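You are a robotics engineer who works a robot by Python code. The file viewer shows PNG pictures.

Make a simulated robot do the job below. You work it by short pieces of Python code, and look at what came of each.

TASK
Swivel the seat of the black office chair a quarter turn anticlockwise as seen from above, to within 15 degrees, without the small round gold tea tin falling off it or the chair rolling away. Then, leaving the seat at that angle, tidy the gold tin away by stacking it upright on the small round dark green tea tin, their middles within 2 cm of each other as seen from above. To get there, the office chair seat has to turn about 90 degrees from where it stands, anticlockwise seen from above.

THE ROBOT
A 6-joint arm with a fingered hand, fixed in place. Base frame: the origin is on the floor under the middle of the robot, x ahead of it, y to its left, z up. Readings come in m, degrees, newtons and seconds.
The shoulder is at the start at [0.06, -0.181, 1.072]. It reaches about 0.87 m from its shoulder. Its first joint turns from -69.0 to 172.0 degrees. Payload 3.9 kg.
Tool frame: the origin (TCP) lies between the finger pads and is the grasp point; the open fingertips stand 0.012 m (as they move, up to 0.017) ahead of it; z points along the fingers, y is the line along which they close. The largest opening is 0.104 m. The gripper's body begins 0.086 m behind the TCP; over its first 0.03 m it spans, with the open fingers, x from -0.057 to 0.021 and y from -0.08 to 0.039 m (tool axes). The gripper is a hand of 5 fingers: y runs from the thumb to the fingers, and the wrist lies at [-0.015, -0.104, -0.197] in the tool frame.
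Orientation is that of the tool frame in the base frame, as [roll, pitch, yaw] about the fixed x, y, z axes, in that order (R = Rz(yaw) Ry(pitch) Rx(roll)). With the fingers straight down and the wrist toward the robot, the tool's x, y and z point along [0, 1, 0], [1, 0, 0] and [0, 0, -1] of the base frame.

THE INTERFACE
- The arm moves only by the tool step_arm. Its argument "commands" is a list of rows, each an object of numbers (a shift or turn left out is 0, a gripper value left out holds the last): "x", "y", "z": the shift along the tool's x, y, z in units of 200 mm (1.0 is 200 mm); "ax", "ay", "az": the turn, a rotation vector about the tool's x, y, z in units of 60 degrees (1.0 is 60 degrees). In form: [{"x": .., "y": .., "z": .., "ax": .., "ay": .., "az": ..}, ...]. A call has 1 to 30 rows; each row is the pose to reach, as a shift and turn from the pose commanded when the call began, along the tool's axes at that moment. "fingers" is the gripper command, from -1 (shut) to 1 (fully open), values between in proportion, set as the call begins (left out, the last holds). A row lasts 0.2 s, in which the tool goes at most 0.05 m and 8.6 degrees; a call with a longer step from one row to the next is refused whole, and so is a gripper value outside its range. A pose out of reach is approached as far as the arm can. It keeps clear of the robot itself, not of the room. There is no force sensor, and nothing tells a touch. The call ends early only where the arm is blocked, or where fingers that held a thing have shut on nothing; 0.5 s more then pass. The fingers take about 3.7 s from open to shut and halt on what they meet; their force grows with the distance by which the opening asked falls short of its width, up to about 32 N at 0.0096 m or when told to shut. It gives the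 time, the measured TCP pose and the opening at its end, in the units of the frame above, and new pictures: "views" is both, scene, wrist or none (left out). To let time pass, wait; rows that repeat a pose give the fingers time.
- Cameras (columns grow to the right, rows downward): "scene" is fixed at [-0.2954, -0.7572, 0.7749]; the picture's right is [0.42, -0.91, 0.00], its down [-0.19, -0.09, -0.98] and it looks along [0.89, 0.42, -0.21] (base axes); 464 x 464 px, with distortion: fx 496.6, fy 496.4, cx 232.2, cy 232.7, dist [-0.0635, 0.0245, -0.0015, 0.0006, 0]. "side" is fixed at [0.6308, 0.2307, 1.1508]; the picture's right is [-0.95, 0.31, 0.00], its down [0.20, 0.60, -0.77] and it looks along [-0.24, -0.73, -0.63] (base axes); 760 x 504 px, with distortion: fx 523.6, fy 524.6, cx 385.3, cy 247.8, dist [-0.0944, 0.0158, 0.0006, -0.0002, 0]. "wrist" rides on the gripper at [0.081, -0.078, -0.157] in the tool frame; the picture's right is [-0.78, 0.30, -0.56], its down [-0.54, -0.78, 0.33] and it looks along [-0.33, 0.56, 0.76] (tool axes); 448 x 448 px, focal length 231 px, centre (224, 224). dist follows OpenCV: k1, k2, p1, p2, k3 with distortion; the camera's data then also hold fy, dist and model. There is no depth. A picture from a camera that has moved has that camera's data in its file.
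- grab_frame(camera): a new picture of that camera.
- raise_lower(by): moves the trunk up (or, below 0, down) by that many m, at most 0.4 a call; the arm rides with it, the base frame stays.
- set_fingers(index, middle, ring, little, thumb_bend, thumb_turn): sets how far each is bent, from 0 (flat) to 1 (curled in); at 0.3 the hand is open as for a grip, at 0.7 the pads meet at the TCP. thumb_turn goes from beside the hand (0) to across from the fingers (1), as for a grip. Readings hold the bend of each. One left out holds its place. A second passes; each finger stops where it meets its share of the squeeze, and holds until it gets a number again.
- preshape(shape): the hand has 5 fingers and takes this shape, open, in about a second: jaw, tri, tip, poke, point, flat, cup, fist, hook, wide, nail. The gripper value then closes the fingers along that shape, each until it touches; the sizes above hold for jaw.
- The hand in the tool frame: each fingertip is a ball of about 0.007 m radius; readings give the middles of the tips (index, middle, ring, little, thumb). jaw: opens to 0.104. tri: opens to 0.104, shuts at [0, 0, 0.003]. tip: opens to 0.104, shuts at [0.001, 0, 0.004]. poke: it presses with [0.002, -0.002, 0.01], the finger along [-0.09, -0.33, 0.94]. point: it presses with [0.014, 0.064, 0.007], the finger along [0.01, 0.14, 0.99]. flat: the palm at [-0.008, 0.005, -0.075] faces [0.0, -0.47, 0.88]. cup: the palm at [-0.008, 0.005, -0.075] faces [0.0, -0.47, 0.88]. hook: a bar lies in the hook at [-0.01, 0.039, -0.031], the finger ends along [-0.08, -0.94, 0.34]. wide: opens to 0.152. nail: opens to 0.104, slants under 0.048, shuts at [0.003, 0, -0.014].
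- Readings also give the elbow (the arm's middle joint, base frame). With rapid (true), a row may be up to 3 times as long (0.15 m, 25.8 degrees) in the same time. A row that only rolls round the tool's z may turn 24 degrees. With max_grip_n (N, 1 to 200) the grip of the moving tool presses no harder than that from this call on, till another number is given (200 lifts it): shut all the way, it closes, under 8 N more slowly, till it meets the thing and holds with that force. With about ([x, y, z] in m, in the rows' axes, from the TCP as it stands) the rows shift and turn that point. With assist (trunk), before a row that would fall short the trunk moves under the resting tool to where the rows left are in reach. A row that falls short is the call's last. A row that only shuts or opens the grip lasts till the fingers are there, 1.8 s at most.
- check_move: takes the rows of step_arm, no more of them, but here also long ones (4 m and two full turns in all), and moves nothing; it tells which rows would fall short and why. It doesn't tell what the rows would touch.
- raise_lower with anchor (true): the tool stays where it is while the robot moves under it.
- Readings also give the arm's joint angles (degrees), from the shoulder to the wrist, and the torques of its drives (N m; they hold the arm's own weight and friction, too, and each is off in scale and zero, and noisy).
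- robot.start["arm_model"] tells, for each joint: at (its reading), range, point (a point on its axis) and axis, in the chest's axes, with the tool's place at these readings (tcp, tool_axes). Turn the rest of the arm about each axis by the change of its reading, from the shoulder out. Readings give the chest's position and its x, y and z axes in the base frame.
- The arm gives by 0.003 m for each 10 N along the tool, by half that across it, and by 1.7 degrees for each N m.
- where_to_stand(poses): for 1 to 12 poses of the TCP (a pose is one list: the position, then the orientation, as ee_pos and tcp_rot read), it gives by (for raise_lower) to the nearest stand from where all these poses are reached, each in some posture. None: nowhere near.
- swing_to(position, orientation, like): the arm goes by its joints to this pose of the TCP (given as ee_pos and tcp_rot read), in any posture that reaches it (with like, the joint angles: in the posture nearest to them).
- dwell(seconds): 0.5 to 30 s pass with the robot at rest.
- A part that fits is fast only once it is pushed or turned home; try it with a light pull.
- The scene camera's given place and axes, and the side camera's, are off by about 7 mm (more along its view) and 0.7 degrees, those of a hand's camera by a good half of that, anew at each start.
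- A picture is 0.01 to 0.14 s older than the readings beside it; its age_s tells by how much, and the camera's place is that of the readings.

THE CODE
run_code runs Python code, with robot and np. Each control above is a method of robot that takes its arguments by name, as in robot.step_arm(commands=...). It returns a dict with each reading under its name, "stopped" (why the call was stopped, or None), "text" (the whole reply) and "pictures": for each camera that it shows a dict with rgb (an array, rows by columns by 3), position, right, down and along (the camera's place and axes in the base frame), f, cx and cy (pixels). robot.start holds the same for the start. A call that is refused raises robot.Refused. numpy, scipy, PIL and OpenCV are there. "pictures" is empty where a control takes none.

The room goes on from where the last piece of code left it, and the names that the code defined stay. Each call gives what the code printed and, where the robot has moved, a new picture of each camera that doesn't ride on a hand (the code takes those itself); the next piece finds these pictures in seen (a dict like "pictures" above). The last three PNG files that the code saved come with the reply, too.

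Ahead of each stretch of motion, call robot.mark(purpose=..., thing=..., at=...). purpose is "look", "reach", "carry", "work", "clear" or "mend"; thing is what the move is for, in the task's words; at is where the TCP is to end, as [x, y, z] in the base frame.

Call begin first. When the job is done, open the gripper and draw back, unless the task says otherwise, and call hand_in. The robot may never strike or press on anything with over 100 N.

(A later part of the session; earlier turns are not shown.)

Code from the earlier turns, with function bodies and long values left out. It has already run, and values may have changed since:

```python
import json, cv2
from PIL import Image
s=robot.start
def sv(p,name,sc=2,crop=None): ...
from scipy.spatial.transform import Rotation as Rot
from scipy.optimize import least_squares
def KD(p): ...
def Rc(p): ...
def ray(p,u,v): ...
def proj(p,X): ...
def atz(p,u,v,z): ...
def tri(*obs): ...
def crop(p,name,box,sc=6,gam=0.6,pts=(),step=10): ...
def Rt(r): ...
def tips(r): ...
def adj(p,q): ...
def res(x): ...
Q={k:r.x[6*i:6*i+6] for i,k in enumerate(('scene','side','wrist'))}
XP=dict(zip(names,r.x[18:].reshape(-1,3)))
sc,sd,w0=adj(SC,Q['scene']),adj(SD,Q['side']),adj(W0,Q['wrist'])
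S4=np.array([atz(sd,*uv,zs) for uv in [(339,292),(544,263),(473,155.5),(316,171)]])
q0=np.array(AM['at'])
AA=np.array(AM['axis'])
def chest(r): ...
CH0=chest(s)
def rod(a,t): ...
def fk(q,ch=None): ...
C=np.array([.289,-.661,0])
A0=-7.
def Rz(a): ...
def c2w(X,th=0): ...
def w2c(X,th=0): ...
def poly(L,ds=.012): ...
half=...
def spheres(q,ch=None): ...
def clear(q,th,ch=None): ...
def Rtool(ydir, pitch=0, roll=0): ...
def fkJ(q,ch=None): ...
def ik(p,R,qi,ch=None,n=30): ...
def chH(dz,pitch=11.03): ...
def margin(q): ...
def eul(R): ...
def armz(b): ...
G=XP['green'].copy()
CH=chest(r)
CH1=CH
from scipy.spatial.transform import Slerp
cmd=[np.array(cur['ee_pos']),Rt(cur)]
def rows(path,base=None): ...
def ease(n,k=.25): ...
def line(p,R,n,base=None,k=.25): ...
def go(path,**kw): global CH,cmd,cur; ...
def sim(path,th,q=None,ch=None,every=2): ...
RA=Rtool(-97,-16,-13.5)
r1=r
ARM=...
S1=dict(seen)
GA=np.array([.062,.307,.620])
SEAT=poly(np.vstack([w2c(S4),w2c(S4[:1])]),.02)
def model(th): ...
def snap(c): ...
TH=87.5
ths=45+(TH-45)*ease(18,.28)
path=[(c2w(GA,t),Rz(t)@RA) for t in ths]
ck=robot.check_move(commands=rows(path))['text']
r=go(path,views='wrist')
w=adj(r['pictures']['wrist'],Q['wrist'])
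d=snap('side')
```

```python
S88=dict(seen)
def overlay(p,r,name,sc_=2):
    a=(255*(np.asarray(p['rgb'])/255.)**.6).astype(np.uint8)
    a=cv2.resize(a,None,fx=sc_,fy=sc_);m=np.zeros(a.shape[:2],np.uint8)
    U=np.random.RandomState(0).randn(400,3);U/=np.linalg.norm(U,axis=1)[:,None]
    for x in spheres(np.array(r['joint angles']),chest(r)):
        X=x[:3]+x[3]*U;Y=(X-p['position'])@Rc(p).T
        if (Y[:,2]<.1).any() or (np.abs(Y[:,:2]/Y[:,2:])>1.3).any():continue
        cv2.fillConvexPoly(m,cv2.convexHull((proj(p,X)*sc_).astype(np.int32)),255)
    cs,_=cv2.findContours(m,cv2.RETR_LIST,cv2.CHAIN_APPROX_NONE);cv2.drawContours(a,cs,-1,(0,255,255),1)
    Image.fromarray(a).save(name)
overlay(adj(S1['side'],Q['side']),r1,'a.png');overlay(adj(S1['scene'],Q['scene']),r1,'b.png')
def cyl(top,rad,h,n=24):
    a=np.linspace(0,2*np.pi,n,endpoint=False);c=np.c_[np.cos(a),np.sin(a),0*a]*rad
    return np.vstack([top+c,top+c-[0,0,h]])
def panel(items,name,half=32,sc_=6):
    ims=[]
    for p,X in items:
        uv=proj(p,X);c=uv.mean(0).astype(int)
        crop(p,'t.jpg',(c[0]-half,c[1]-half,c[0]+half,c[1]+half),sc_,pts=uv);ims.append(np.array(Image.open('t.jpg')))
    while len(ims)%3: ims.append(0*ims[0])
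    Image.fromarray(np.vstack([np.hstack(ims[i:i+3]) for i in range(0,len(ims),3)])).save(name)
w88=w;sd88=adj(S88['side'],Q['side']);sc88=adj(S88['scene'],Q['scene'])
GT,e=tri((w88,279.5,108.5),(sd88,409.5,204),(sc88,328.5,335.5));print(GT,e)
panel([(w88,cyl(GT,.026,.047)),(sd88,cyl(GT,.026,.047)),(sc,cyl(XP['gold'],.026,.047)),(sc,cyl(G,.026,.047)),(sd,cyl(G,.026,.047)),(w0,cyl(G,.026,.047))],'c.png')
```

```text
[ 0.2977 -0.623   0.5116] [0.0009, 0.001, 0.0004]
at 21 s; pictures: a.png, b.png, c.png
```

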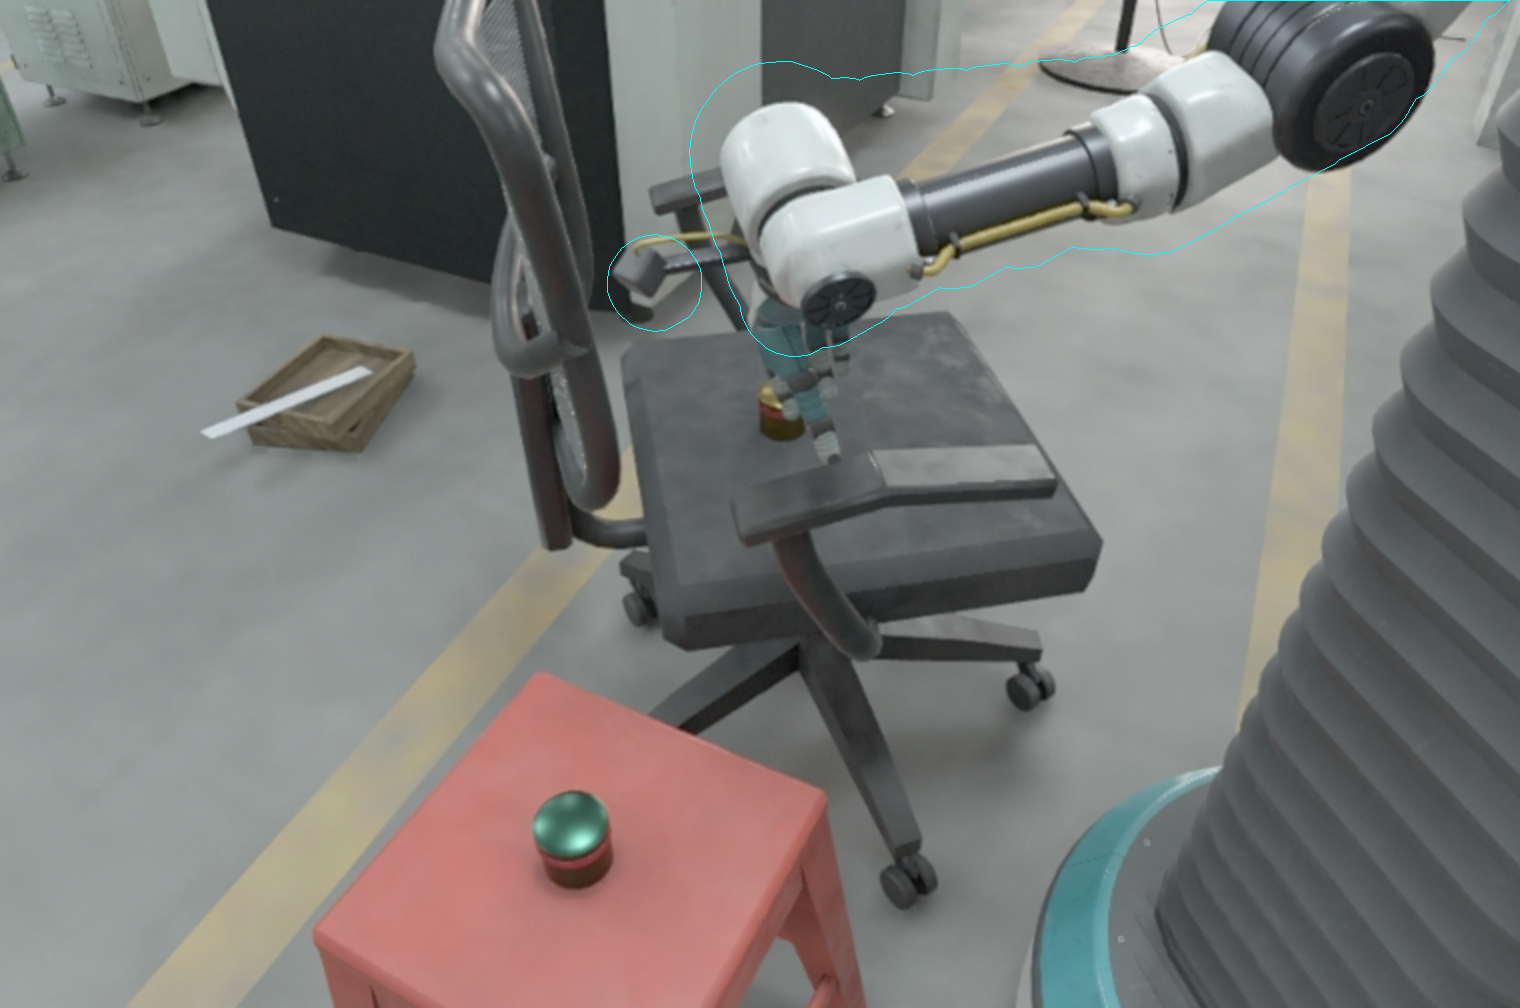

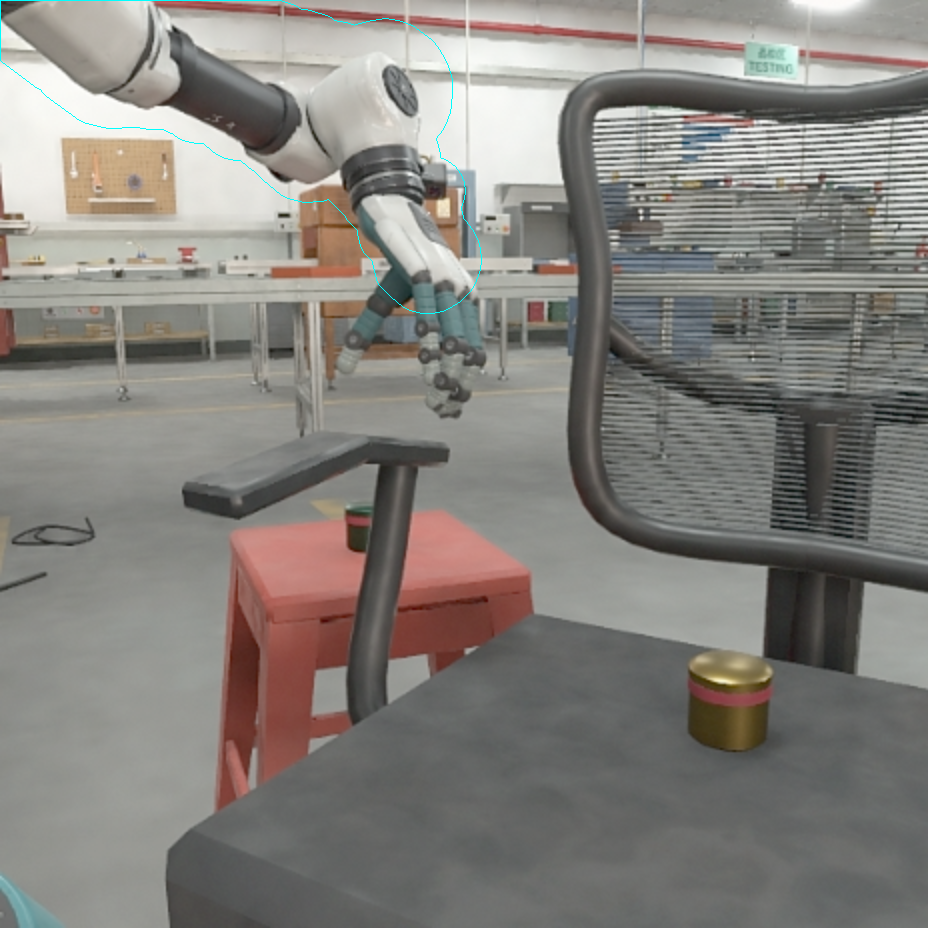

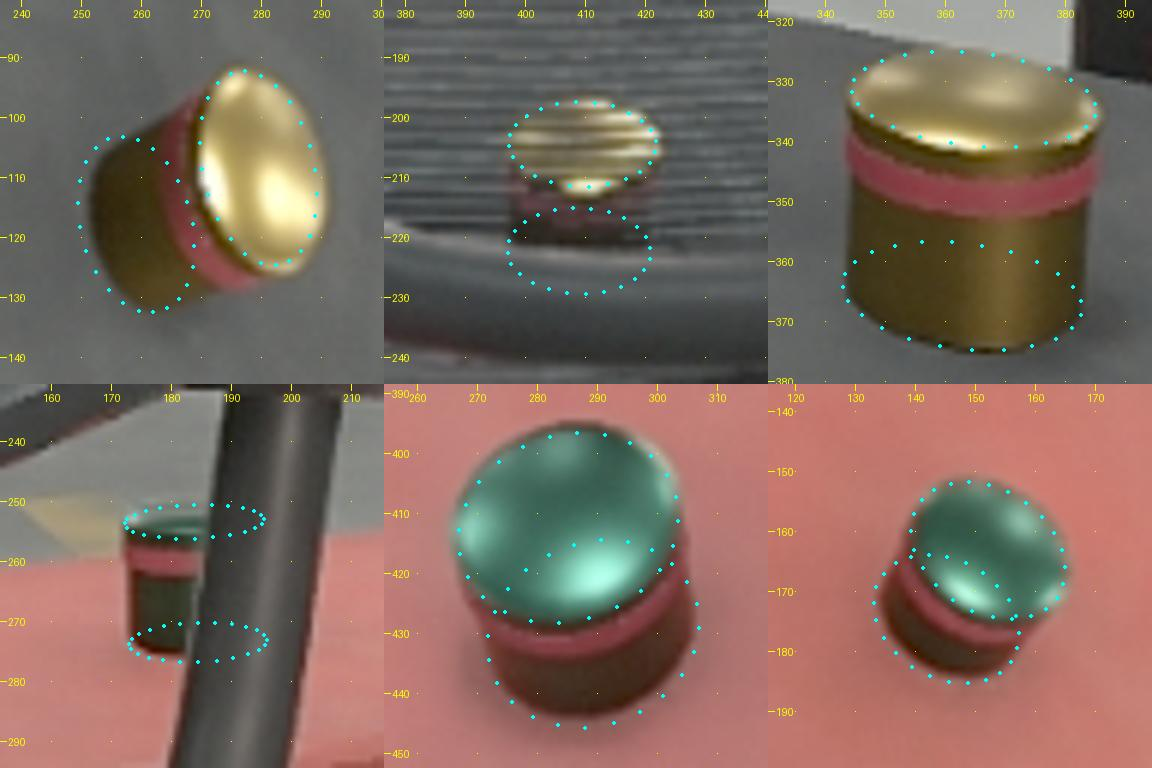

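```python
_sph=spheres
def spheres(q,ch=None):
    S=_sph(q,ch);cp,cR=ch or CH0;Rr=cR.copy()
    for i in(0,1):Rr=Rr@rod(AA[i],np.radians(q[i]-q0[i]))
    a4=Rr@AA[3];e=fk(q,ch)[2][3]
    return np.vstack([S,[*(e+.03*a4),.055,6],[*(e-.03*a4),.055,6]])
def chD(dz):
    u=dz/.19;return (CH0[0]+(CH1[0]-CH0[0])*u,Rot.from_euler('y',max(11.03+(1.07-11.03)*u,0.5),degrees=True).as_matrix())
gp=GT+[0,0,-.017]
for dz in(0,-.03,-.06,-.1):
  for yd in(-60,-50,-40,-30,-20):
        q,e=ik(gp,Rtool(yd),[-15,45,0,60,0,-25,40-yd*.6],chD(dz),60)
        print(dz,yd,q.round(0),round(e,4),clear(q,TH,chD(dz)))
```

```text
0 -60 [-13.  44.   0.  74.   5. -37.  79.] 0.0 (np.float64(0.022), 0, 0)
0 -50 [-15.  46.   0.  73.   9. -29.  70.] 0.0 (np.float64(0.026), 0, 0)
0 -40 [-16.  47.   0.  72.  17. -22.  56.] 0.0 (np.float64(0.028), 0, 0)
0 -30 [-16.  49.   0.  72.  33. -18.  35.] 0.0 (np.float64(0.028), 0, 0)
0 -20 [-16.  53.   0.  72.  58. -16.   6.] 0.0 (np.float64(0.026), 0, 0)
-0.03 -60 [-19.  51.   0.  82.   7. -39.  87.] 0.0 (np.float64(0.022), 0, 0)
-0.03 -50 [-22.  53.   0.  81.   8. -30.  80.] 0.0 (np.float64(0.025), 0, 0)
-0.03 -40 [-24.  55.   0.  79.  13. -22.  71.] 0.0001 (np.float64(0.027), 0, 0)
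-0.03 -30 [-24.  56.   0.  79.  23. -15.  54.] 0.0 (np.float64(0.027), 0, 0)
-0.03 -20 [-25.  59.   0.  79.  47. -12.  26.] 0.0 (np.float64(0.026), 0, 0)
-0.06 -60 [-29.  61.   0.  89.   8. -39. 101.] 0.0 (np.float64(0.014), 0, 0)
-0.06 -50 [-33.  64.   0.  87.   4. -29.  99.] 0.0 (np.float64(0.017), 0, 0)
-0.06 -40 [-35.  66.   0.  84.  -0. -19.  98.] 0.0 (np.float64(0.018), 0, 0)
-0.06 -30 [-36.  66.   0.  79.  -4.  -8.  94.] 0.0 (np.float64(0.019), 0, 0)
-0.06 -20 [-35.  66.   0.  78.   9.  -1.  73.] 0.0 (np.float64(0.018), 0, 0)
-0.1 -60 [-39.  72.   0.  97.  10. -38. 113.] 0.0536 (np.float64(-0.012), 0, 0)
-0.1 -50 [-45.  77.   0.  90.  -4. -24. 124.] 0.0453 (np.float64(-0.014), 0, 0)
-0.1 -40 [-46.  79.   0.  79. -32. -11. 146.] 0.0297 (np.float64(-0.015), 0, 0)
-0.1 -30 [-42.  77.   0.  72. -48.  -1. 151.] 0.0463 (np.float64(-0.017), 0, 0)
-0.1 -20 [-42.  74.   0.  79.   6.   0.  86.] 0.0493 (np.float64(-0.013), 0, 0)
at 21 s; pictures: none, as the robot has not moved
```

```python
from math import comb
def bez(P,n,Ra,Rb,k=.25,r0=0.,r1=1.):
    P=np.array(P,float);m=len(P)-1;t=np.linspace(0,1,400)
    X=sum(comb(m,i)*((1-t)**(m-i)*t**i)[:,None]*P[i] for i in range(m+1))
    L=np.r_[0,np.cumsum(np.linalg.norm(np.diff(X,axis=0),axis=1))];L/=L[-1]
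    S=Slerp([0,1],Rot.from_matrix([Ra,Rb]));o=[]
    for u in ease(n,k):
        o.append((np.array([np.interp(u,L,X[:,j]) for j in range(3)]),S(np.clip((u-r0)/(r1-r0),0,1)).as_matrix()))
    return o
RP=Rtool(-45)
mid=np.array([.23,-.62,.765])
path=bez([cmd[0],cmd[0]-cmd[1][:,2]*.12,mid+[-.1,.02,0],mid],14,cmd[1],RP,r0=.12)
q=sim(path,TH,every=1)
TO=np.array(s['fingertips'])
for p,R in path[:7]:print(w2c(p+TO@R.T,TH)[[0,2,4]].round(3).tolist())
print(robot.check_move(commands=rows(path))['text'])
for dz in np.linspace(.19,0,6):
    q,e=ik(mid+[0,0,dz-.19],RP,q,chD(dz),60);print(round(dz,3),q.round(0),round(e,4),clear(q,TH,chD(dz)))
lo=mid-[0,0,.19]
q=sim(bez([lo,[gp[0],gp[1],lo[2]],gp+[0,0,.06],gp],8,RP,RP),TH,q,chD(0))
```

```text
0 [-0.002 -0.548  0.624] [-52.  39.   0.  73.  -7.  -5.  46.] 0.0 (np.float64(0.041), 4, 1)
1 [ 0.002 -0.547  0.636] [-55.  42.   0.  75. -16.  -5.  57.] 0.0001 (np.float64(0.053), 4, 1)
2 [ 0.011 -0.545  0.654] [-59.  46.   0.  77. -31.  -5.  77.] 0.0001 (np.float64(0.073), 4, 1)
3 [ 0.026 -0.546  0.679] [-65.  59.   0.  77. -78.  -6. 142.] 0.0 (np.float64(0.074), 5, 0)
4 [ 0.045 -0.551  0.701] [-66.  67.   0.  82. -69. -13. 146.] 0.0795 (np.float64(0.027), 5, 0)
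5 [ 0.066 -0.559  0.72 ] [-66.  80.   0.  86. -64. -24. 161.] 0.2073 (np.float64(0.029), 5, 0)
6 [ 0.089 -0.569  0.734] [-66.  80.   0.  85. -61. -23. 162.] 0.2071 (np.float64(0.038), 5, 0)
7 [ 0.114 -0.579  0.746] [-66.  75.   0.  84. -61. -18. 160.] 0.2322 (np.float64(0.042), 5, 0)
8 [ 0.14  -0.591  0.754] [-66.  75.   0.  83. -57. -15. 159.] 0.2136 (np.float64(0.049), 5, 0)
9 [ 0.166 -0.601  0.76 ] [-66.  76.   0.  82. -52. -15. 160.] 0.1872 (np.float64(0.062), 5, 0)
10 [ 0.194 -0.611  0.763] [-66.  81.   0.  82. -38. -18. 155.] 0.0649 (np.float64(0.083), 5, 0)
11 [ 0.214 -0.616  0.765] [-66.  81.   0.  83. -30. -19. 150.] 0.0161 (np.float64(0.089), 5, 0)
12 [ 0.226 -0.619  0.765] [-57.  72.   0.  86. -10. -21. 119.] 0.0 (np.float64(0.09), 5, 0)
13 [ 0.23  -0.62   0.765] [-54.  71.   0.  86.  -6. -22. 114.] 0.0 (np.float64(0.09), 5, 0)
[[0.068, 0.252, 0.604], [0.036, 0.248, 0.613], [0.062, 0.363, 0.638]]
[[0.071, 0.248, 0.615], [0.038, 0.244, 0.625], [0.065, 0.359, 0.65]]
[[0.074, 0.24, 0.634], [0.041, 0.235, 0.644], [0.068, 0.351, 0.669]]
[[0.072, 0.223, 0.661], [0.039, 0.222, 0.67], [0.073, 0.336, 0.691]]
[[0.066, 0.204, 0.685], [0.034, 0.205, 0.694], [0.075, 0.317, 0.711]]
[[0.059, 0.181, 0.706], [0.026, 0.185, 0.714], [0.075, 0.294, 0.728]]
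[[0.049, 0.156, 0.722], [0.016, 0.163, 0.73], [0.073, 0.269, 0.741]]
would fall short: row 2, 3, 4, 5, 6, 7, 8, 9, 10, 11, 12 (row 2: the arm can't take that pose from this posture; short by 0.008 m and 0.0 degrees; another posture of the arm reaches the last pose; with assist the robot looks for a place from which the rows are in reach)
fingertips at the last pose, as now bent (base frame): [[0.255, -0.637, 0.763], [0.242, -0.646, 0.763], [0.233, -0.661, 0.766], [0.219, -0.67, 0.779], [0.207, -0.597, 0.763]]
0.19 [-52.  68.   0.  86.  -4. -22. 109.] 0.0 (np.float64(0.09), 5, 0)
0.152 [-56.  73.   0.  85. -14. -20. 125.] 0.0 (np.float64(0.084), 5, 0)
0.114 [-63.  80.   0.  82. -32. -18. 153.] 0.0081 (np.float64(0.081), 5, 0)
0.076 [-63.  81.   0.  81. -41. -18. 164.] 0.0832 (np.float64(0.071), 5, 0)
0.038 [-60.  80.   0.  80. -46. -17. 167.] 0.107 (np.float64(0.069), 5, 0)
0.0 [-57.  77.   0.  80. -49. -15. 167.] 0.104 (np.float64(0.06), 5, 0)
0 [ 0.235 -0.62   0.575] [-57.  78.   0.  80. -48. -15. 167.] 0.1028 (np.float64(0.061), 5, 0)
2 [ 0.272 -0.622  0.57 ] [-51.  76.   0.  84. -17. -20. 131.] 0.0 (np.float64(0.063), 5, 0)
4 [ 0.296 -0.623  0.537] [-26.  56.   0.  82.  10. -27.  78.] 0.0 (np.float64(0.049), 0, 0)
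6 [ 0.298 -0.623  0.5  ] [-17.  47.   0.  74.  12. -26.  65.] 0.0 (np.float64(0.029), 0, 0)
7 [ 0.298 -0.623  0.495] [-15.  46.   0.  73.  12. -26.  64.] 0.0 (np.float64(0.027), 0, 0)
at 21 s; pictures: scene, side
```

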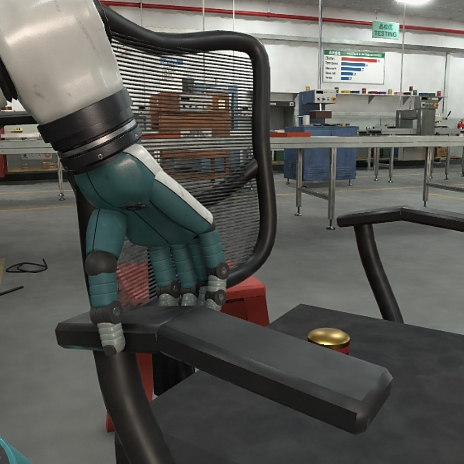

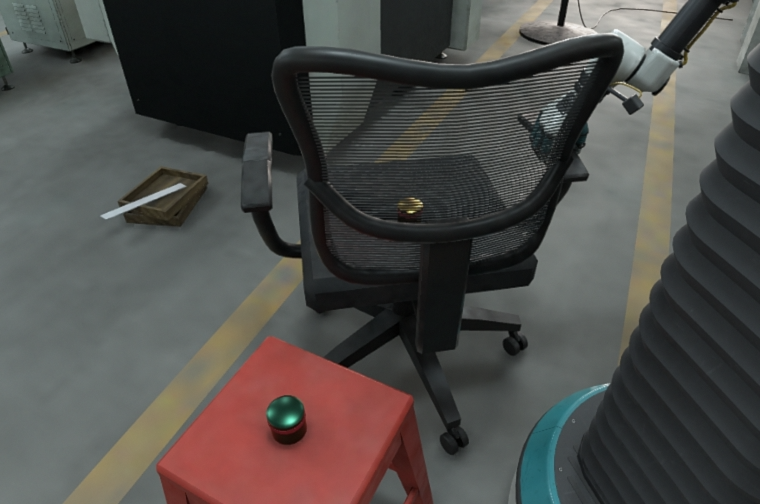

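```python
mid=np.array([gp[0]-.008,gp[1],.75])
def mk(n=16):
    pa=bez([cmd[0],cmd[0]+[.012,.004,.075],cmd[0]+[.1,-.01,.055],mid+[-.08,.02,-.03],mid],n,cmd[1],RP)
    o=[]
    for (p,_),u in zip(pa,ease(n)):
        yd=np.interp(u,[0,.06,.75,1],[-97+TH,-97+TH-2,-45,-45]);k=np.interp(u,[0,.35,1],[1,1,0])
        o.append((p,Rtool(yd,-16*k,-13.5*k)))
    return o
path=mk()
q=sim(path,TH,every=1)
for p,R in path[:7]:print(w2c(p+TO@R.T,TH)[[0,2,4]].round(3).tolist())
print(robot.check_move(commands=rows(path))['text'])
for dz in np.linspace(.19,0,6):
    q,e=ik(mid+[0,0,dz-.19],RP,q,chD(dz),60);print(round(dz,3),q.round(0),round(e,4),clear(q,TH,chD(dz)))
```

```text
0 [-0.003 -0.549  0.624] [-52.  39.   0.  73.  -8.  -5.  46.] 0.0 (np.float64(0.04), 4, 1)
1 [ 0.    -0.549  0.634] [-54.  41.   0.  74. -15.  -5.  57.] 0.0 (np.float64(0.051), 4, 1)
2 [ 0.009 -0.549  0.649] [-57.  44.   0.  78. -17.  -8.  64.] 0.0 (np.float64(0.067), 4, 1)
3 [ 0.028 -0.551  0.665] [-59.  48.   0.  84. -11. -14.  65.] 0.0 (np.float64(0.067), 5, 0)
4 [ 0.053 -0.556  0.677] [-59.  51.   0.  88.  -3. -20.  64.] 0.0001 (np.float64(0.043), 5, 0)
5 [ 0.08  -0.562  0.685] [-56.  54.   0.  90.   5. -25.  62.] 0.0 (np.float64(0.031), 5, 0)
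6 [ 0.107 -0.569  0.692] [-54.  55.   0.  90.   8. -27.  65.] 0.0 (np.float64(0.037), 5, 0)
7 [ 0.133 -0.577  0.699] [-51.  56.   0.  90.  10. -29.  68.] 0.0 (np.float64(0.052), 5, 0)
8 [ 0.16  -0.585  0.706] [-47.  57.   0.  89.  12. -31.  70.] 0.0 (np.float64(0.056), 5, 0)
9 [ 0.186 -0.593  0.714] [-44.  57.   0.  88.  14. -33.  72.] 0.0 (np.float64(0.06), 3, 0)
10 [ 0.212 -0.601  0.722] [-39.  56.   0.  87.  14. -35.  73.] 0.0 (np.float64(0.065), 3, 0)
11 [ 0.238 -0.608  0.731] [-35.  56.   0.  86.  15. -35.  72.] 0.0 (np.float64(0.07), 3, 0)
12 [ 0.261 -0.615  0.739] [-32.  55.   0.  84.  16. -34.  70.] 0.0 (np.float64(0.073), 3, 0)
13 [ 0.277 -0.62   0.745] [-29.  55.   0.  83.  17. -34.  69.] 0.0 (np.float64(0.074), 3, 0)
14 [ 0.286 -0.622  0.749] [-28.  55.   0.  82.  17. -34.  68.] 0.0001 (np.float64(0.076), 3, 0)
15 [ 0.29  -0.623  0.75 ] [-27.  55.   0.  82.  17. -34.  67.] 0.0 (np.float64(0.076), 3, 0)
[[0.067, 0.252, 0.603], [0.035, 0.248, 0.613], [0.062, 0.364, 0.638]]
[[0.067, 0.249, 0.613], [0.035, 0.246, 0.623], [0.064, 0.361, 0.648]]
[[0.066, 0.241, 0.629], [0.034, 0.239, 0.639], [0.067, 0.352, 0.663]]
[[0.064, 0.222, 0.645], [0.031, 0.222, 0.655], [0.071, 0.333, 0.679]]
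[[0.059, 0.196, 0.656], [0.027, 0.198, 0.666], [0.075, 0.306, 0.691]]
[[0.054, 0.169, 0.665], [0.021, 0.174, 0.674], [0.077, 0.278, 0.699]]
[[0.047, 0.142, 0.673], [0.015, 0.149, 0.682], [0.079, 0.25, 0.704]]
every row is in reach
fingertips at the last pose, as now bent (base frame): [[0.315, -0.64, 0.748], [0.302, -0.649, 0.748], [0.293, -0.664, 0.751], [0.279, -0.673, 0.764], [0.267, -0.6, 0.749]]
0.19 [-26.  54.   0.  81.  18. -33.  66.] 0.0001 (np.float64(0.075), 3, 0)
0.152 [-28.  56.   0.  83.  16. -32.  71.] 0.0 (np.float64(0.072), 3, 0)
0.114 [-30.  58.   0.  84.  14. -30.  75.] 0.0 (np.float64(0.071), 3, 0)
0.076 [-31.  60.   0.  85.  12. -29.  81.] 0.0 (np.float64(0.068), 5, 0)
0.038 [-33.  62.   0.  85.   9. -27.  87.] 0.0 (np.float64(0.068), 5, 0)
0.0 [-36.  64.   0.  86.   5. -25.  95.] 0.0 (np.float64(0.061), 5, 0)
at 21 s; pictures: scene, side
```

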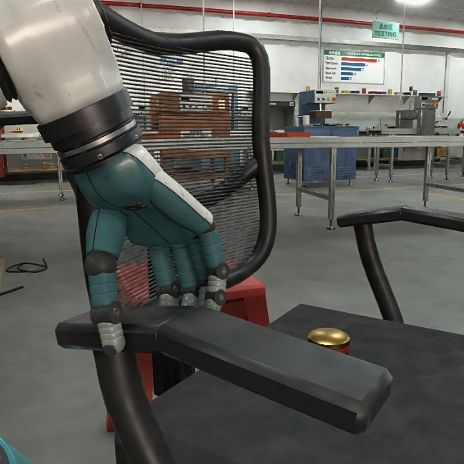

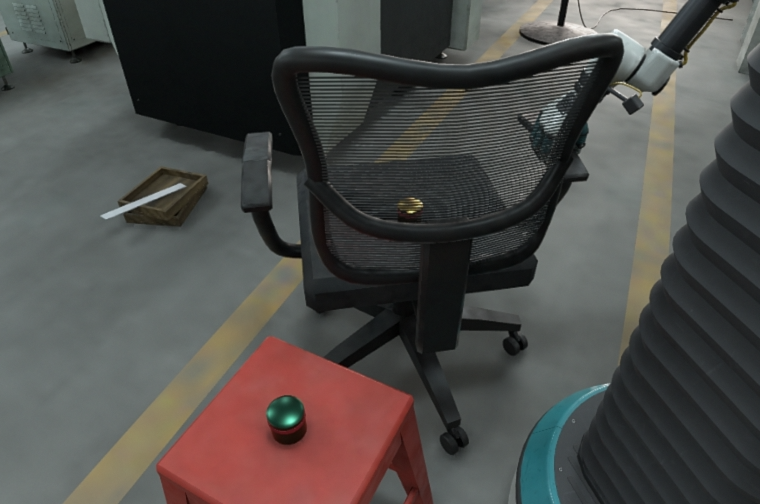

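```python
path=[(p+[0,-.012*np.exp(-((i-5.5)/2.5)**2),0],R) for i,(p,R) in enumerate(mk())]
robot.mark(purpose='clear',thing='armrest of the black office chair',at=path[3][0].round(3).tolist())
cur=robot.preshape(shape='tri');print(cur['text'])
sim(path,TH)
ck=robot.check_move(commands=rows(path))['text'];print(ck)
assert ck.startswith('every row') and cur['opening']>.09
robot.mark(purpose='reach',thing='gold tea tin',at=gp.round(3).tolist())
r=go(path,views='wrist');r5=r
w5=adj(r['pictures']['wrist'],Q['wrist'])
crop(w5,'a.png',(0,0,448,448),2,pts=proj(w5,np.vstack([model(TH)[:-1],cyl(GT,.026,.046,12)])),step=40)
overlay(snap('side'),r,'b.png')
```

```text
t: 21.6
ee_pos: [-0.0041, -0.5507, 0.6232]
tcp_rot: [-163.6, 12.8, 84.8]
opening: 0.0957
shape: tri
bend: [0.33, 0.33, 0.93, 0.93, 0.34, 0.98]
fingertips: [[0.0077, 0.0564, 0.0046], [-0.0092, 0.0548, 0.0045], [-0.0253, -0.0063, -0.052], [-0.0369, -0.0075, -0.0579], [0.0021, -0.056, 0.0029]]
joint angles: [-52.6, 39.7, 0.0, 71.0, -15.1, -2.4, 53.1]
joint torques: [-7.1, 8.05, -0.93, 0.14, 0.09, -0.08, 0.0]
elbow: [-0.1709, -0.3924, 1.0974]
trunk travel left (down, up): [-0.376, 0.081]
chest position: [-0.0265, -0.0049, 1.2718]
chest axes: [[0.9998, -0.0011, -0.0176], [0.0012, 1.0, 0.0037], [0.0176, -0.0037, 0.9998]]
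0 [-0.003 -0.549  0.624] [-52.  39.   0.  73.  -8.  -5.  46.] 0.0 (np.float64(0.04), 4, 1)
2 [ 0.009 -0.551  0.649] [-57.  44.   0.  78. -16.  -8.  64.] 0.0 (np.float64(0.067), 4, 1)
4 [ 0.053 -0.565  0.677] [-58.  52.   0.  86.  -2. -19.  63.] 0.0001 (np.float64(0.049), 5, 0)
6 [ 0.107 -0.581  0.692] [-53.  56.   0.  88.  10. -26.  63.] 0.0 (np.float64(0.048), 5, 0)
8 [ 0.16  -0.589  0.706] [-47.  57.   0.  88.  13. -30.  69.] 0.0 (np.float64(0.06), 5, 0)
10 [ 0.212 -0.601  0.722] [-39.  56.   0.  87.  14. -35.  73.] 0.0 (np.float64(0.065), 3, 0)
12 [ 0.261 -0.615  0.739] [-32.  55.   0.  84.  16. -34.  70.] 0.0 (np.float64(0.073), 3, 0)
14 [ 0.286 -0.622  0.749] [-28.  55.   0.  82.  17. -34.  68.] 0.0001 (np.float64(0.076), 3, 0)
15 [ 0.29  -0.623  0.75 ] [-27.  55.   0.  82.  17. -34.  67.] 0.0 (np.float64(0.076), 3, 0)
every row is in reach
fingertips at the last pose, as now bent (base frame): [[0.336, -0.658, 0.749], [0.326, -0.67, 0.748], [0.267, -0.636, 0.807], [0.259, -0.643, 0.812], [0.248, -0.582, 0.75]]
t: 23.5
ee_pos: [-0.0005, -0.5493, 0.6287]
tcp_rot: [-163.4, 12.8, 83.7]
opening: 0.1025
shape: tri
bend: [0.31, 0.3, 0.95, 0.96, 0.29, 0.97]
fingertips: [[0.0078, 0.0578, 0.0029], [-0.0087, 0.0592, 0.0048], [-0.0248, -0.0065, -0.0547], [-0.0367, -0.0085, -0.0616], [-0.0011, -0.0604, 0.0012]]
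joint angles: [-54.0, 40.7, 0.0, 72.9, -17.3, -4.0, 57.7]
joint torques: [-6.36, 7.0, -0.97, 0.32, -0.04, 0.06, -0.01]
elbow: [-0.1768, -0.3969, 1.1045]
out of reach, approached as far as the arm can: row 2 (row 2: the arm can't take that pose from this posture; short by 0.007 m and 1.0 degrees)
joints allow a turn about the tool's z of: [0.0, 0.0]
trunk travel left (down, up): [-0.376, 0.081]
chest position: [-0.0265, -0.0052, 1.2718]
chest axes: [[0.9999, 0.0001, -0.0168], [0.0, 1.0, 0.0038], [0.0168, -0.0038, 0.9999]]
stopped None err [-0.2902  0.0737 -0.1213] [-4.38 20.75 36.41]
at 23 s; pictures: scene, side, a.png, b.png
```

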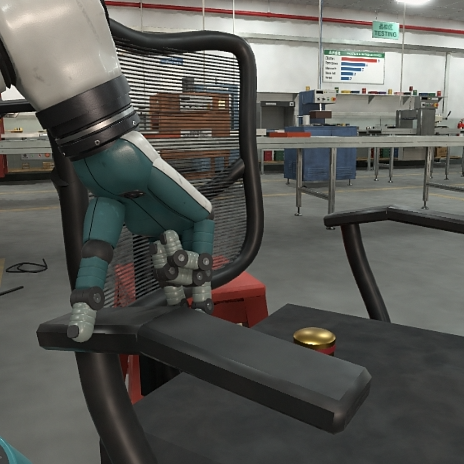

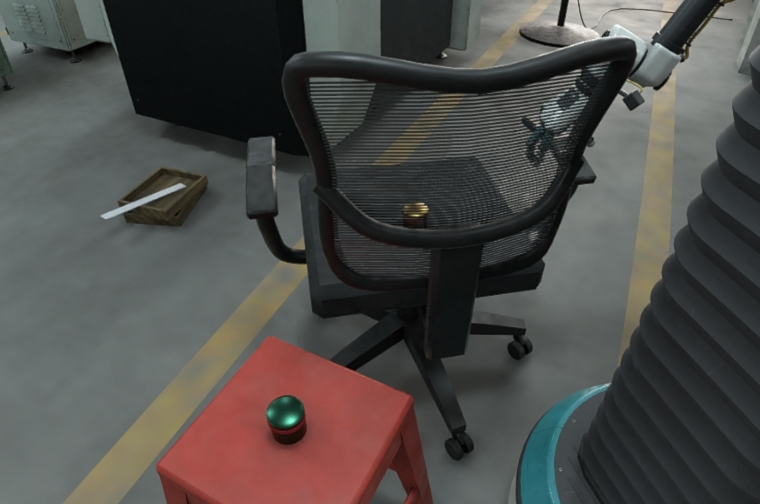

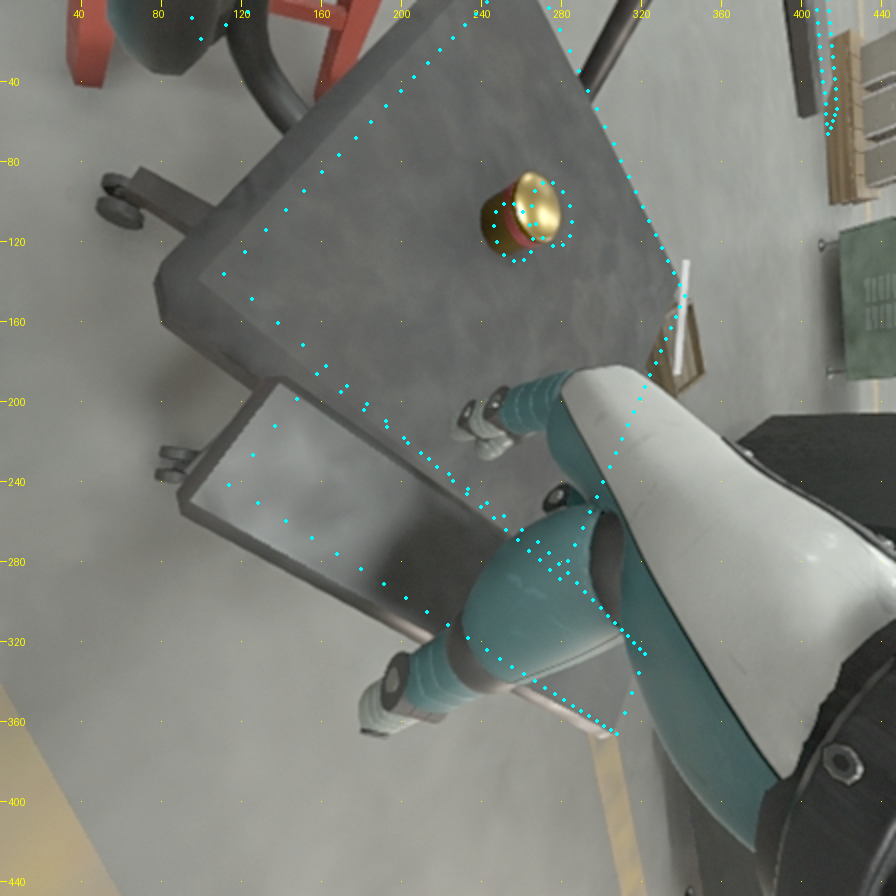

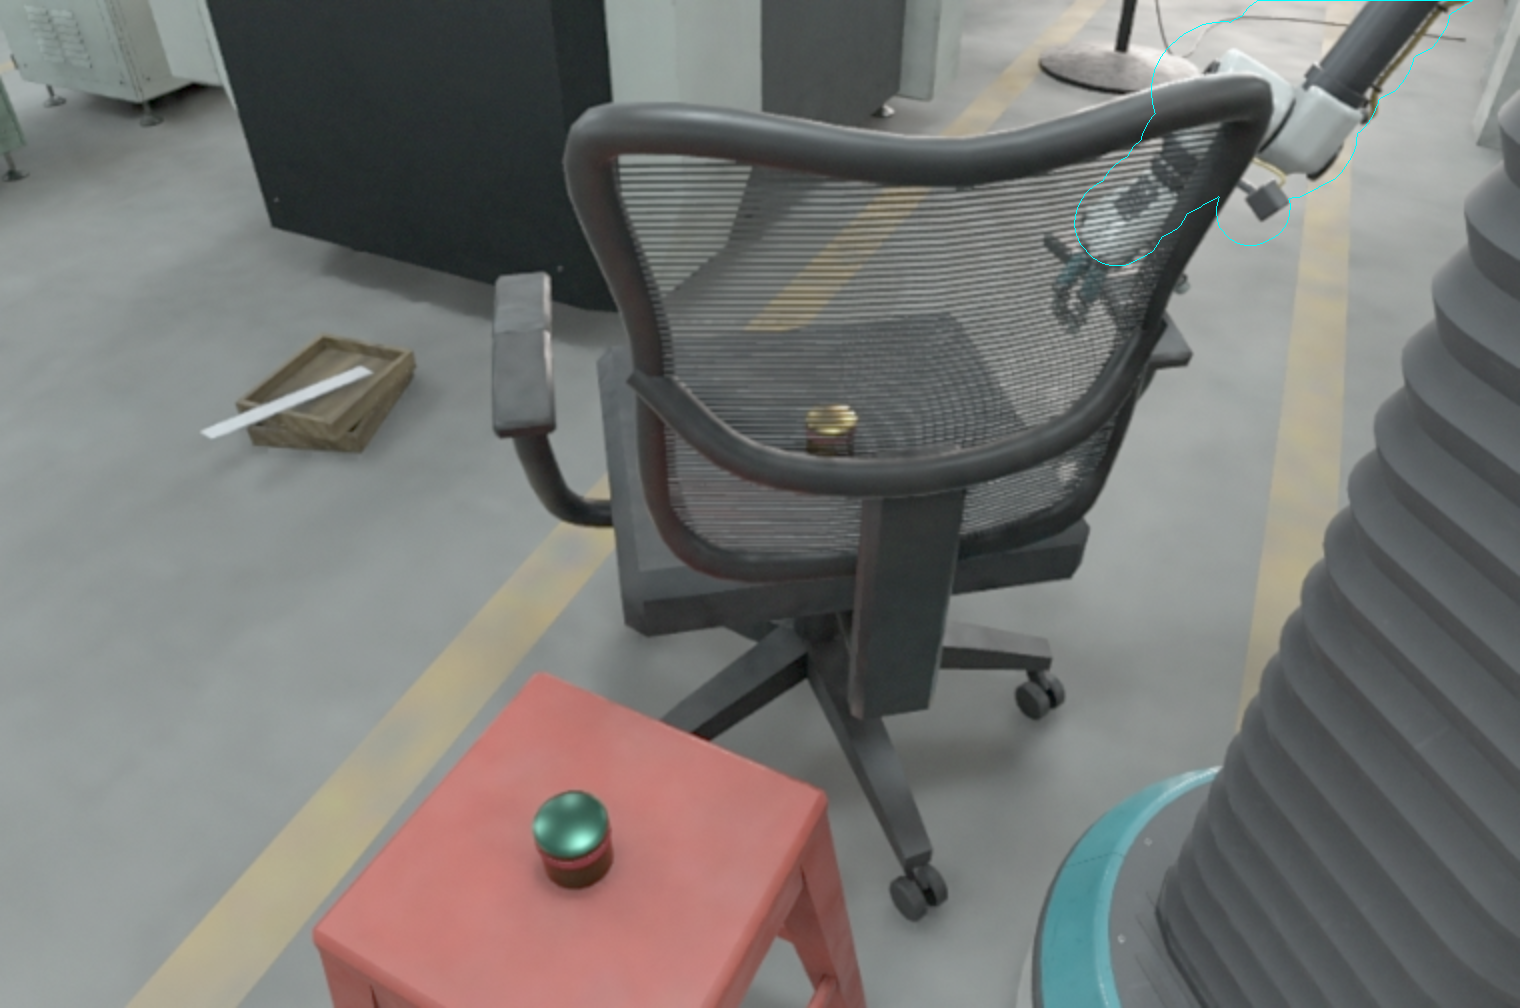

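```python
S6=dict(seen);sd6=adj(S6['side'],Q['side']);sc6=adj(S6['scene'],Q['scene'])
cmd=[np.array(cur['ee_pos']),Rt(cur)]
def gray(p): return cv2.cvtColor((255*(np.asarray(p['rgb'])/255.)**.6).astype(np.uint8),cv2.COLOR_RGB2GRAY)
def track(a,b,uv,h=9,sr=20):
    A,B=gray(a),gray(b);u,v=int(round(uv[0])),int(round(uv[1]))
    t=cv2.resize(A[v-h:v+h+1,u-h:u+h+1],None,fx=4,fy=4,interpolation=cv2.INTER_CUBIC);I=cv2.resize(B[v-h-sr:v+h+sr+1,u-h-sr:u+h+sr+1],None,fx=4,fy=4,interpolation=cv2.INTER_CUBIC)
    _,m,_,l=cv2.minMaxLoc(cv2.matchTemplate(I,t,cv2.TM_CCOEFF_NORMED));return np.array(uv)+np.array(l)/4-sr,m
C0=C.copy();TH0=TH
FP=[('side',(.137,-.331,.617)),('side',(.137,-.284,.617)),('side',(-.119,-.331,.628)),('side',(.281,-.215,.92)),('side',(.281,.215,.92)),('side',(.137,.331,.617)),('scene',(-.119,.283,.628)),('scene',(-.119,.333,.612)),('scene',(.137,.333,.605)),('scene',(.137,-.284,.61)),('scene',(.281,-.215,.92))]
def fitchair(cams):
    obs=[]
    for c,X in FP:
        a={'side':sd88,'scene':sc88}[c];uv=proj(a,np.array(X)@Rz(A0+TH0).T+C0)[0]
        uv2,m=track(a,cams[c],uv,sr=26)
        if m>.75: obs.append((c,np.array(X),uv2))
    f=lambda x:np.concatenate([proj(cams[c],X@Rz(A0+x[2]).T+[x[0],x[1],0])[0]-uv for c,X,uv in obs])
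    r=least_squares(f,[C[0],C[1],TH],loss='soft_l1',x_scale=[.01,.01,1]);print('chair',r.x,'shift',r.x[:2]-C0[:2],r.fun.round(1));return np.array([*r.x[:2],0]),r.x[2]
C,TH=fitchair({'side':sd6,'scene':sc6})
for uv in((454,420),(519,319.5)):
    u2,m=track(sd,sd6,uv,6);print(m,atz(sd,*u2,.098)-atz(sd,*uv,.098))
GT,e=tri((w5,268,103),(sd6,415.5,209),(sc6,314,335));print(GT,e)
gp=GT+[0,0,-.017]
for dz in(.02,0,-.02):
  for pitch,roll in((0,0),(8,0),(8,8),(0,10)):
   for yd in(-55,-45,-35):
        q,e=ik(gp,Rtool(yd,pitch,roll),[-15,45,0,60,0,-25,40-yd*.6],chD(dz),60)
        print(dz,pitch,roll,yd,q.round(0),round(e,4),clear(q,TH,chD(dz)))
```

```text
chair [ 0.28387297 -0.64363677 88.51409741] shift [-0.00512703  0.01736323] [-0.1  0.1  0.1 -0.  -0.   0.   0.2 -0.  -0.2 -0.1  0.2 -0.1  0.2 -0.1
 -0.3 -0.   0.2  0.1 -0.1  0.   0.1  0.1]
0.9687419533729553 [-0.00527813  0.01740705  0.        ]
0.9881962537765503 [-0.00525191  0.01811332  0.        ]
[ 0.2907 -0.6056  0.5106] [0.0009, 0.0005, 0.0011]
0.02 0 0 -55 [-13.  40.   0.  71.   2. -32.  75.] 0.0 (np.float64(0.019), 0, 0)
0.02 0 0 -45 [-14.  42.   0.  70.   8. -25.  63.] 0.0 (np.float64(0.023), 0, 0)
0.02 0 0 -35 [-15.  44.   0.  70.  20. -19.  46.] 0.0 (np.float64(0.025), 0, 0)
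0.02 8 0 -55 [-14.  38.   0.  68. -21. -27.  94.] 0.0 (np.float64(0.022), 2, 0)
0.02 8 0 -45 [-16.  40.   0.  65. -24. -16.  93.] 0.0 (np.float64(0.03), 0, 0)
0.02 8 0 -35 [-16.  41.   0.  60. -29.  -5.  93.] 0.0059 (np.float64(0.029), 0, 0)
0.02 8 8 -55 [-16.  40.   0.  63. -30. -15. 111.] 0.0 (np.float64(0.031), 0, 0)
0.02 8 8 -45 [-17.  41.   0.  60. -26.  -6. 101.] 0.0209 (np.float64(0.031), 0, 0)
0.02 8 8 -35 [-16.  42.   0.  61.   3.   1.  65.] 0.0001 (np.float64(0.029), 0, 0)
0.02 0 10 -55 [-16.  42.   0.  69.   7. -20.  79.] 0.0 (np.float64(0.027), 0, 0)
0.02 0 10 -45 [-16.  44.   0.  69.  24. -15.  57.] 0.0 (np.float64(0.027), 0, 0)
0.02 0 10 -35 [-15.  47.   0.  69.  52. -14.  24.] 0.0 (np.float64(0.026), 0, 0)
0 0 0 -55 [-17.  44.   0.  77.   3. -34.  79.] 0.0 (np.float64(0.022), 0, 0)
0 0 0 -45 [-18.  46.   0.  76.   7. -26.  69.] 0.0 (np.float64(0.025), 0, 0)
0 0 0 -35 [-19.  48.   0.  75.  16. -20.  55.] 0.0 (np.float64(0.027), 0, 0)
0 8 0 -55 [-18.  41.   0.  74. -18. -30.  96.] 0.0 (np.float64(0.028), 0, 0)
0 8 0 -45 [-20.  43.   0.  71. -21. -19.  95.] 0.0001 (np.float64(0.031), 0, 0)
0 8 0 -35 [-21.  46.   0.  64. -43.  -5. 112.] 0.0001 (np.float64(0.031), 0, 0)
0 8 8 -55 [-21.  43.   0.  70. -26. -19. 111.] 0.0001 (np.float64(0.033), 0, 0)
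0 8 8 -45 [-21.  52.   0.  60. -91.  -2. 172.] 0.0296 (np.float64(0.031), 0, 0)
0 8 8 -35 [-19.  45.   0.  61. -25.   5.  98.] 0.017 (np.float64(0.029), 0, 0)
0 0 10 -55 [-20.  46.   0.  74.   5. -21.  86.] 0.0 (np.float64(0.03), 0, 0)
0 0 10 -45 [-20.  48.   0.  73.  18. -15.  68.] 0.0 (np.float64(0.03), 0, 0)
0 0 10 -35 [-20.  51.   0.  74.  44. -12.  37.] 0.0 (np.float64(0.029), 0, 0)
-0.02 0 0 -55 [-21.  49.   0.  82.   4. -36.  85.] 0.0 (np.float64(0.02), 0, 0)
-0.02 0 0 -45 [-23.  51.   0.  81.   6. -27.  77.] 0.0 (np.float64(0.024), 0, 0)
-0.02 0 0 -35 [-24.  52.   0.  80.  12. -19.  65.] 0.0 (np.float64(0.025), 0, 0)
-0.02 8 0 -55 [-22.  45.   0.  80. -16. -33.  99.] 0.0 (np.float64(0.026), 0, 0)
-0.02 8 0 -45 [-25.  48.   0.  77. -21. -22. 100.] 0.0001 (np.float64(0.029), 0, 0)
-0.02 8 0 -35 [-26.  51.   0.  70. -41.  -8. 117.] 0.0 (np.float64(0.029), 0, 0)
-0.02 8 8 -55 [-25.  48.   0.  76. -25. -22. 116.] 0.0 (np.float64(0.031), 0, 0)
-0.02 8 8 -45 [-26.  52.   0.  67. -58.  -7. 147.] 0.0 (np.float64(0.029), 0, 0)
-0.02 8 8 -35 [-25.  49.   0.  69. -14.   1.  92.] 0.0345 (np.float64(0.028), 0, 0)
-0.02 0 10 -55 [-25.  51.   0.  79.   2. -22.  95.] 0.0001 (np.float64(0.028), 0, 0)
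-0.02 0 10 -45 [-26.  52.   0.  77.  10. -14.  81.] 0.0 (np.float64(0.028), 0, 0)
-0.02 0 10 -35 [-26.  55.   0.  78.  33. -10.  53.] 0.0 (np.float64(0.027), 0, 0)
at 23 s; pictures: none, as the robot has not moved
```

```python
from scipy.interpolate import PchipInterpolator
qc=np.array(cur['joint angles']);pm,Rm,_=fk(qc,CH);dp=cmd[0]-pm;dR=cmd[1]@Rm.T
print('model offset',dp,Rot.from_matrix(dR).as_rotvec(degrees=True))
TO=np.array(cur['fingertips']);print(w2c(tips(cur),TH).round(3))
def fkc(q):
    p,R,_=fk(q,CH);return p+dp,Rot.from_matrix(dR@R).as_matrix()
def solve(p,j5,j6,j7):
    f=lambda x:fkc([x[0],x[1],0,x[2],j5,j6,j7])[0]-p
    x=least_squares(f,qc[[0,1,3]]).x;return np.array([x[0],x[1],0,x[2],j5,j6,j7])
mid=np.array([gp[0],gp[1],.745])
qa=solve(cmd[0]+[.012,.002,.03],-17,-14,64)
qb=solve(np.array([.11,-.57,.69]),0,-27,68)
qe,e=ik(mid-dp,dR.T@RP,[-27,55,0,82,17,-34,67],CH)
print(qa,qb,qe,e)
sp=PchipInterpolator([0,.18,.5,1],[qc,qa,qb,qe])
qs=sp(ease(16,.2));path=[fkc(q) for q in qs]
for q,(p,R) in zip(qs,path):print(q.round(0),p.round(3),np.round(eul(R)),w2c(p+TO@R.T,TH)[[0,4]].round(3).tolist(),clear(q,TH,CH))
print(robot.check_move(commands=rows(path))['text'])
q=qe
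for dz in np.linspace(.19,0,4):
    q,e=ik(mid+[0,0,dz-.19],RP,q,chD(dz),60);print(round(dz,3),q.round(0),round(e,4),clear(q,TH,chD(dz)))
```

```text
model offset [ 0.00117424 -0.00162974 -0.00222996] [0.21565759 0.18589754 0.05529022]
[[0.057 0.241 0.608]
 [0.04  0.239 0.61 ]
 [0.04  0.285 0.687]
 [0.03  0.285 0.697]
 [0.052 0.353 0.645]]
[-60.10240374  45.95072032   0.          83.13879836 -17.
 -14.          64.        ] [-53.81957332  53.56201581   0.          89.77008425   0.
 -27.          68.        ] [-28.29220888  53.16091549   0.          84.97403381  13.08752267
 -35.4789937   70.68410348] 1.564990137904008e-05
[-55.  41.   0.  74. -17.  -5.  58.] [-0.001 -0.549  0.631] [-163.   13.   84.] [[0.057, 0.242, 0.61], [0.052, 0.354, 0.647]] (np.float64(0.049), 4, 1)
[-56.  42.   0.  76. -17.  -7.  60.] [-0.002 -0.548  0.638] [-162.   13.   83.] [[0.057, 0.243, 0.617], [0.054, 0.355, 0.655]] (np.float64(0.056), 4, 1)
[-59.  44.   0.  80. -17. -10.  62.] [-0.    -0.546  0.649] [-162.   14.   83.] [[0.059, 0.242, 0.626], [0.057, 0.353, 0.666]] (np.float64(0.067), 4, 1)
[-60.  46.   0.  83. -17. -14.  64.] [ 0.014 -0.548  0.66 ] [-162.   16.   82.] [[0.057, 0.227, 0.638], [0.058, 0.339, 0.677]] (np.float64(0.078), 5, 0)
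[-59.  49.   0.  86. -14. -18.  65.] [ 0.039 -0.555  0.67 ] [-163.   17.   80.] [[0.052, 0.201, 0.649], [0.057, 0.314, 0.686]] (np.float64(0.058), 5, 0)
[-58.  51.   0.  88. -10. -22.  67.] [ 0.067 -0.562  0.679] [-165.   16.   75.] [[0.046, 0.172, 0.66], [0.058, 0.285, 0.693]] (np.float64(0.041), 5, 0)
[-56.  53.   0.  89.  -4. -25.  67.] [ 0.092 -0.567  0.686] [-166.   15.   70.] [[0.04, 0.146, 0.668], [0.062, 0.258, 0.699]] (np.float64(0.036), 5, 0)
[-54.  54.   0.  90.   0. -27.  68.] [ 0.11 -0.57  0.69] [-167.   14.   66.] [[0.036, 0.128, 0.673], [0.065, 0.239, 0.702]] (np.float64(0.042), 5, 0)
[-51.  54.   0.  90.   3. -29.  69.] [ 0.126 -0.573  0.692] [-169.   12.   62.] [[0.032, 0.112, 0.676], [0.068, 0.222, 0.703]] (np.float64(0.051), 5, 0)
[-48.  54.   0.  90.   5. -31.  69.] [ 0.148 -0.576  0.696] [-170.   11.   58.] [[0.03, 0.09, 0.682], [0.071, 0.199, 0.705]] (np.float64(0.054), 5, 0)
[-45.  54.   0.  89.   8. -32.  70.] [ 0.175 -0.579  0.702] [-172.    9.   55.] [[0.027, 0.064, 0.69], [0.075, 0.17, 0.71]] (np.float64(0.057), 3, 0)
[-40.  53.   0.  89.  10. -34.  70.] [ 0.206 -0.584  0.711] [-174.    7.   51.] [[0.024, 0.033, 0.701], [0.077, 0.138, 0.716]] (np.float64(0.061), 5, 0)
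[-36.  53.   0.  87.  11. -35.  70.] [ 0.24  -0.591  0.723] [-176.    4.   48.] [[0.02, -0.001, 0.715], [0.078, 0.102, 0.725]] (np.float64(0.065), 5, 0)
[-32.  53.   0.  86.  13. -35.  71.] [ 0.268 -0.598  0.734] [-178.    2.   46.] [[0.016, -0.029, 0.729], [0.076, 0.072, 0.735]] (np.float64(0.069), 3, 0)
[-29.  53.   0.  85.  13. -35.  71.] [ 0.285 -0.604  0.742] [-180.    0.   45.] [[0.012, -0.046, 0.739], [0.074, 0.054, 0.741]] (np.float64(0.072), 3, 0)
[-28.  53.   0.  85.  13. -35.  71.] [ 0.291 -0.606  0.745] [-180.   -0.   45.] [[0.011, -0.052, 0.742], [0.074, 0.048, 0.744]] (np.float64(0.072), 3, 0)
every row is in reach
fingertips at the last pose, as now bent (base frame): [[0.336, -0.642, 0.742], [0.324, -0.654, 0.741], [0.266, -0.619, 0.8], [0.258, -0.626, 0.807], [0.247, -0.564, 0.744]]
0.19 [-27.  52.   0.  83.  14. -35.  68.] 0.0 (np.float64(0.072), 3, 0)
0.127 [-29.  55.   0.  86.  12. -33.  75.] 0.0 (np.float64(0.069), 3, 0)
0.063 [-31.  58.   0.  87.   9. -31.  83.] 0.0 (np.float64(0.066), 5, 0)
0.0 [-35.  62.   0.  88.   3. -28.  94.] 0.0001 (np.float64(0.057), 0, 0)
at 23 s; pictures: scene, side
```

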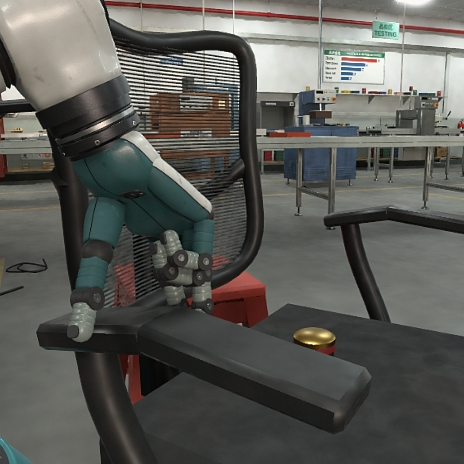

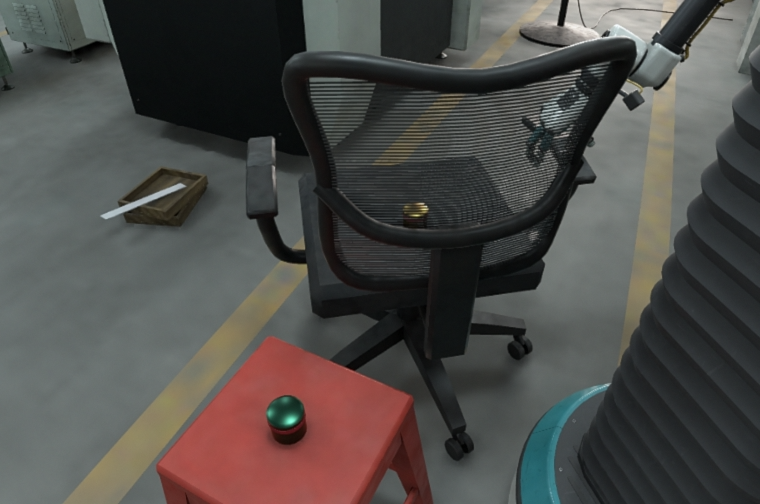

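```python
_go=go
def go(path,**kw):
    global cmd
    r=_go(path,**kw)
    r['ok']=not(r['stopped'] or 'out of reach' in r['text'])
    if not r['ok']: cmd=[np.array(r['ee_pos']),Rt(r)]
    return r
robot.mark(purpose='reach',thing='gold tea tin',at=gp.round(3).tolist())
r=go(path,views='wrist');r6=r
w6=adj(r['pictures']['wrist'],Q['wrist'])
SEATc=SEAT
crop(w6,'a.png',(0,0,448,448),2,pts=proj(w6,np.vstack([model(TH)[:-1],cyl(GT,.026,.046,12)])),step=40)
overlay(snap('side'),r,'b.png')
```

```text
t: 27.3
ee_pos: [0.2894, -0.6059, 0.7458]
tcp_rot: [179.8, -0.1, 44.9]
opening: 0.1025
shape: tri
bend: [0.31, 0.3, 0.95, 0.96, 0.29, 0.97]
fingertips: [[0.0078, 0.0578, 0.0029], [-0.0087, 0.0592, 0.0048], [-0.0248, -0.0065, -0.0547], [-0.0367, -0.0085, -0.0616], [-0.0011, -0.0604, 0.0012]]
joint angles: [-28.8, 53.5, 0.0, 85.2, 12.6, -35.2, 71.7]
joint torques: [2.03, 13.05, -0.73, 2.32, -0.99, 0.31, 0.0]
elbow: [-0.0585, -0.4464, 1.0878]
joints allow a turn about the tool's z of: [130.0, -20.0]
trunk travel left (down, up): [-0.376, 0.081]
chest position: [-0.0257, -0.0049, 1.272]
chest axes: [[0.9998, 0.0001, -0.0181], [0.0, 1.0, 0.0042], [0.0181, -0.0042, 0.9998]]
stopped None err [-0.0013 -0.0003  0.0008] [-0.07 -0.21 -0.1 ]
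at 27 s; pictures: scene, side, a.png, b.png
```

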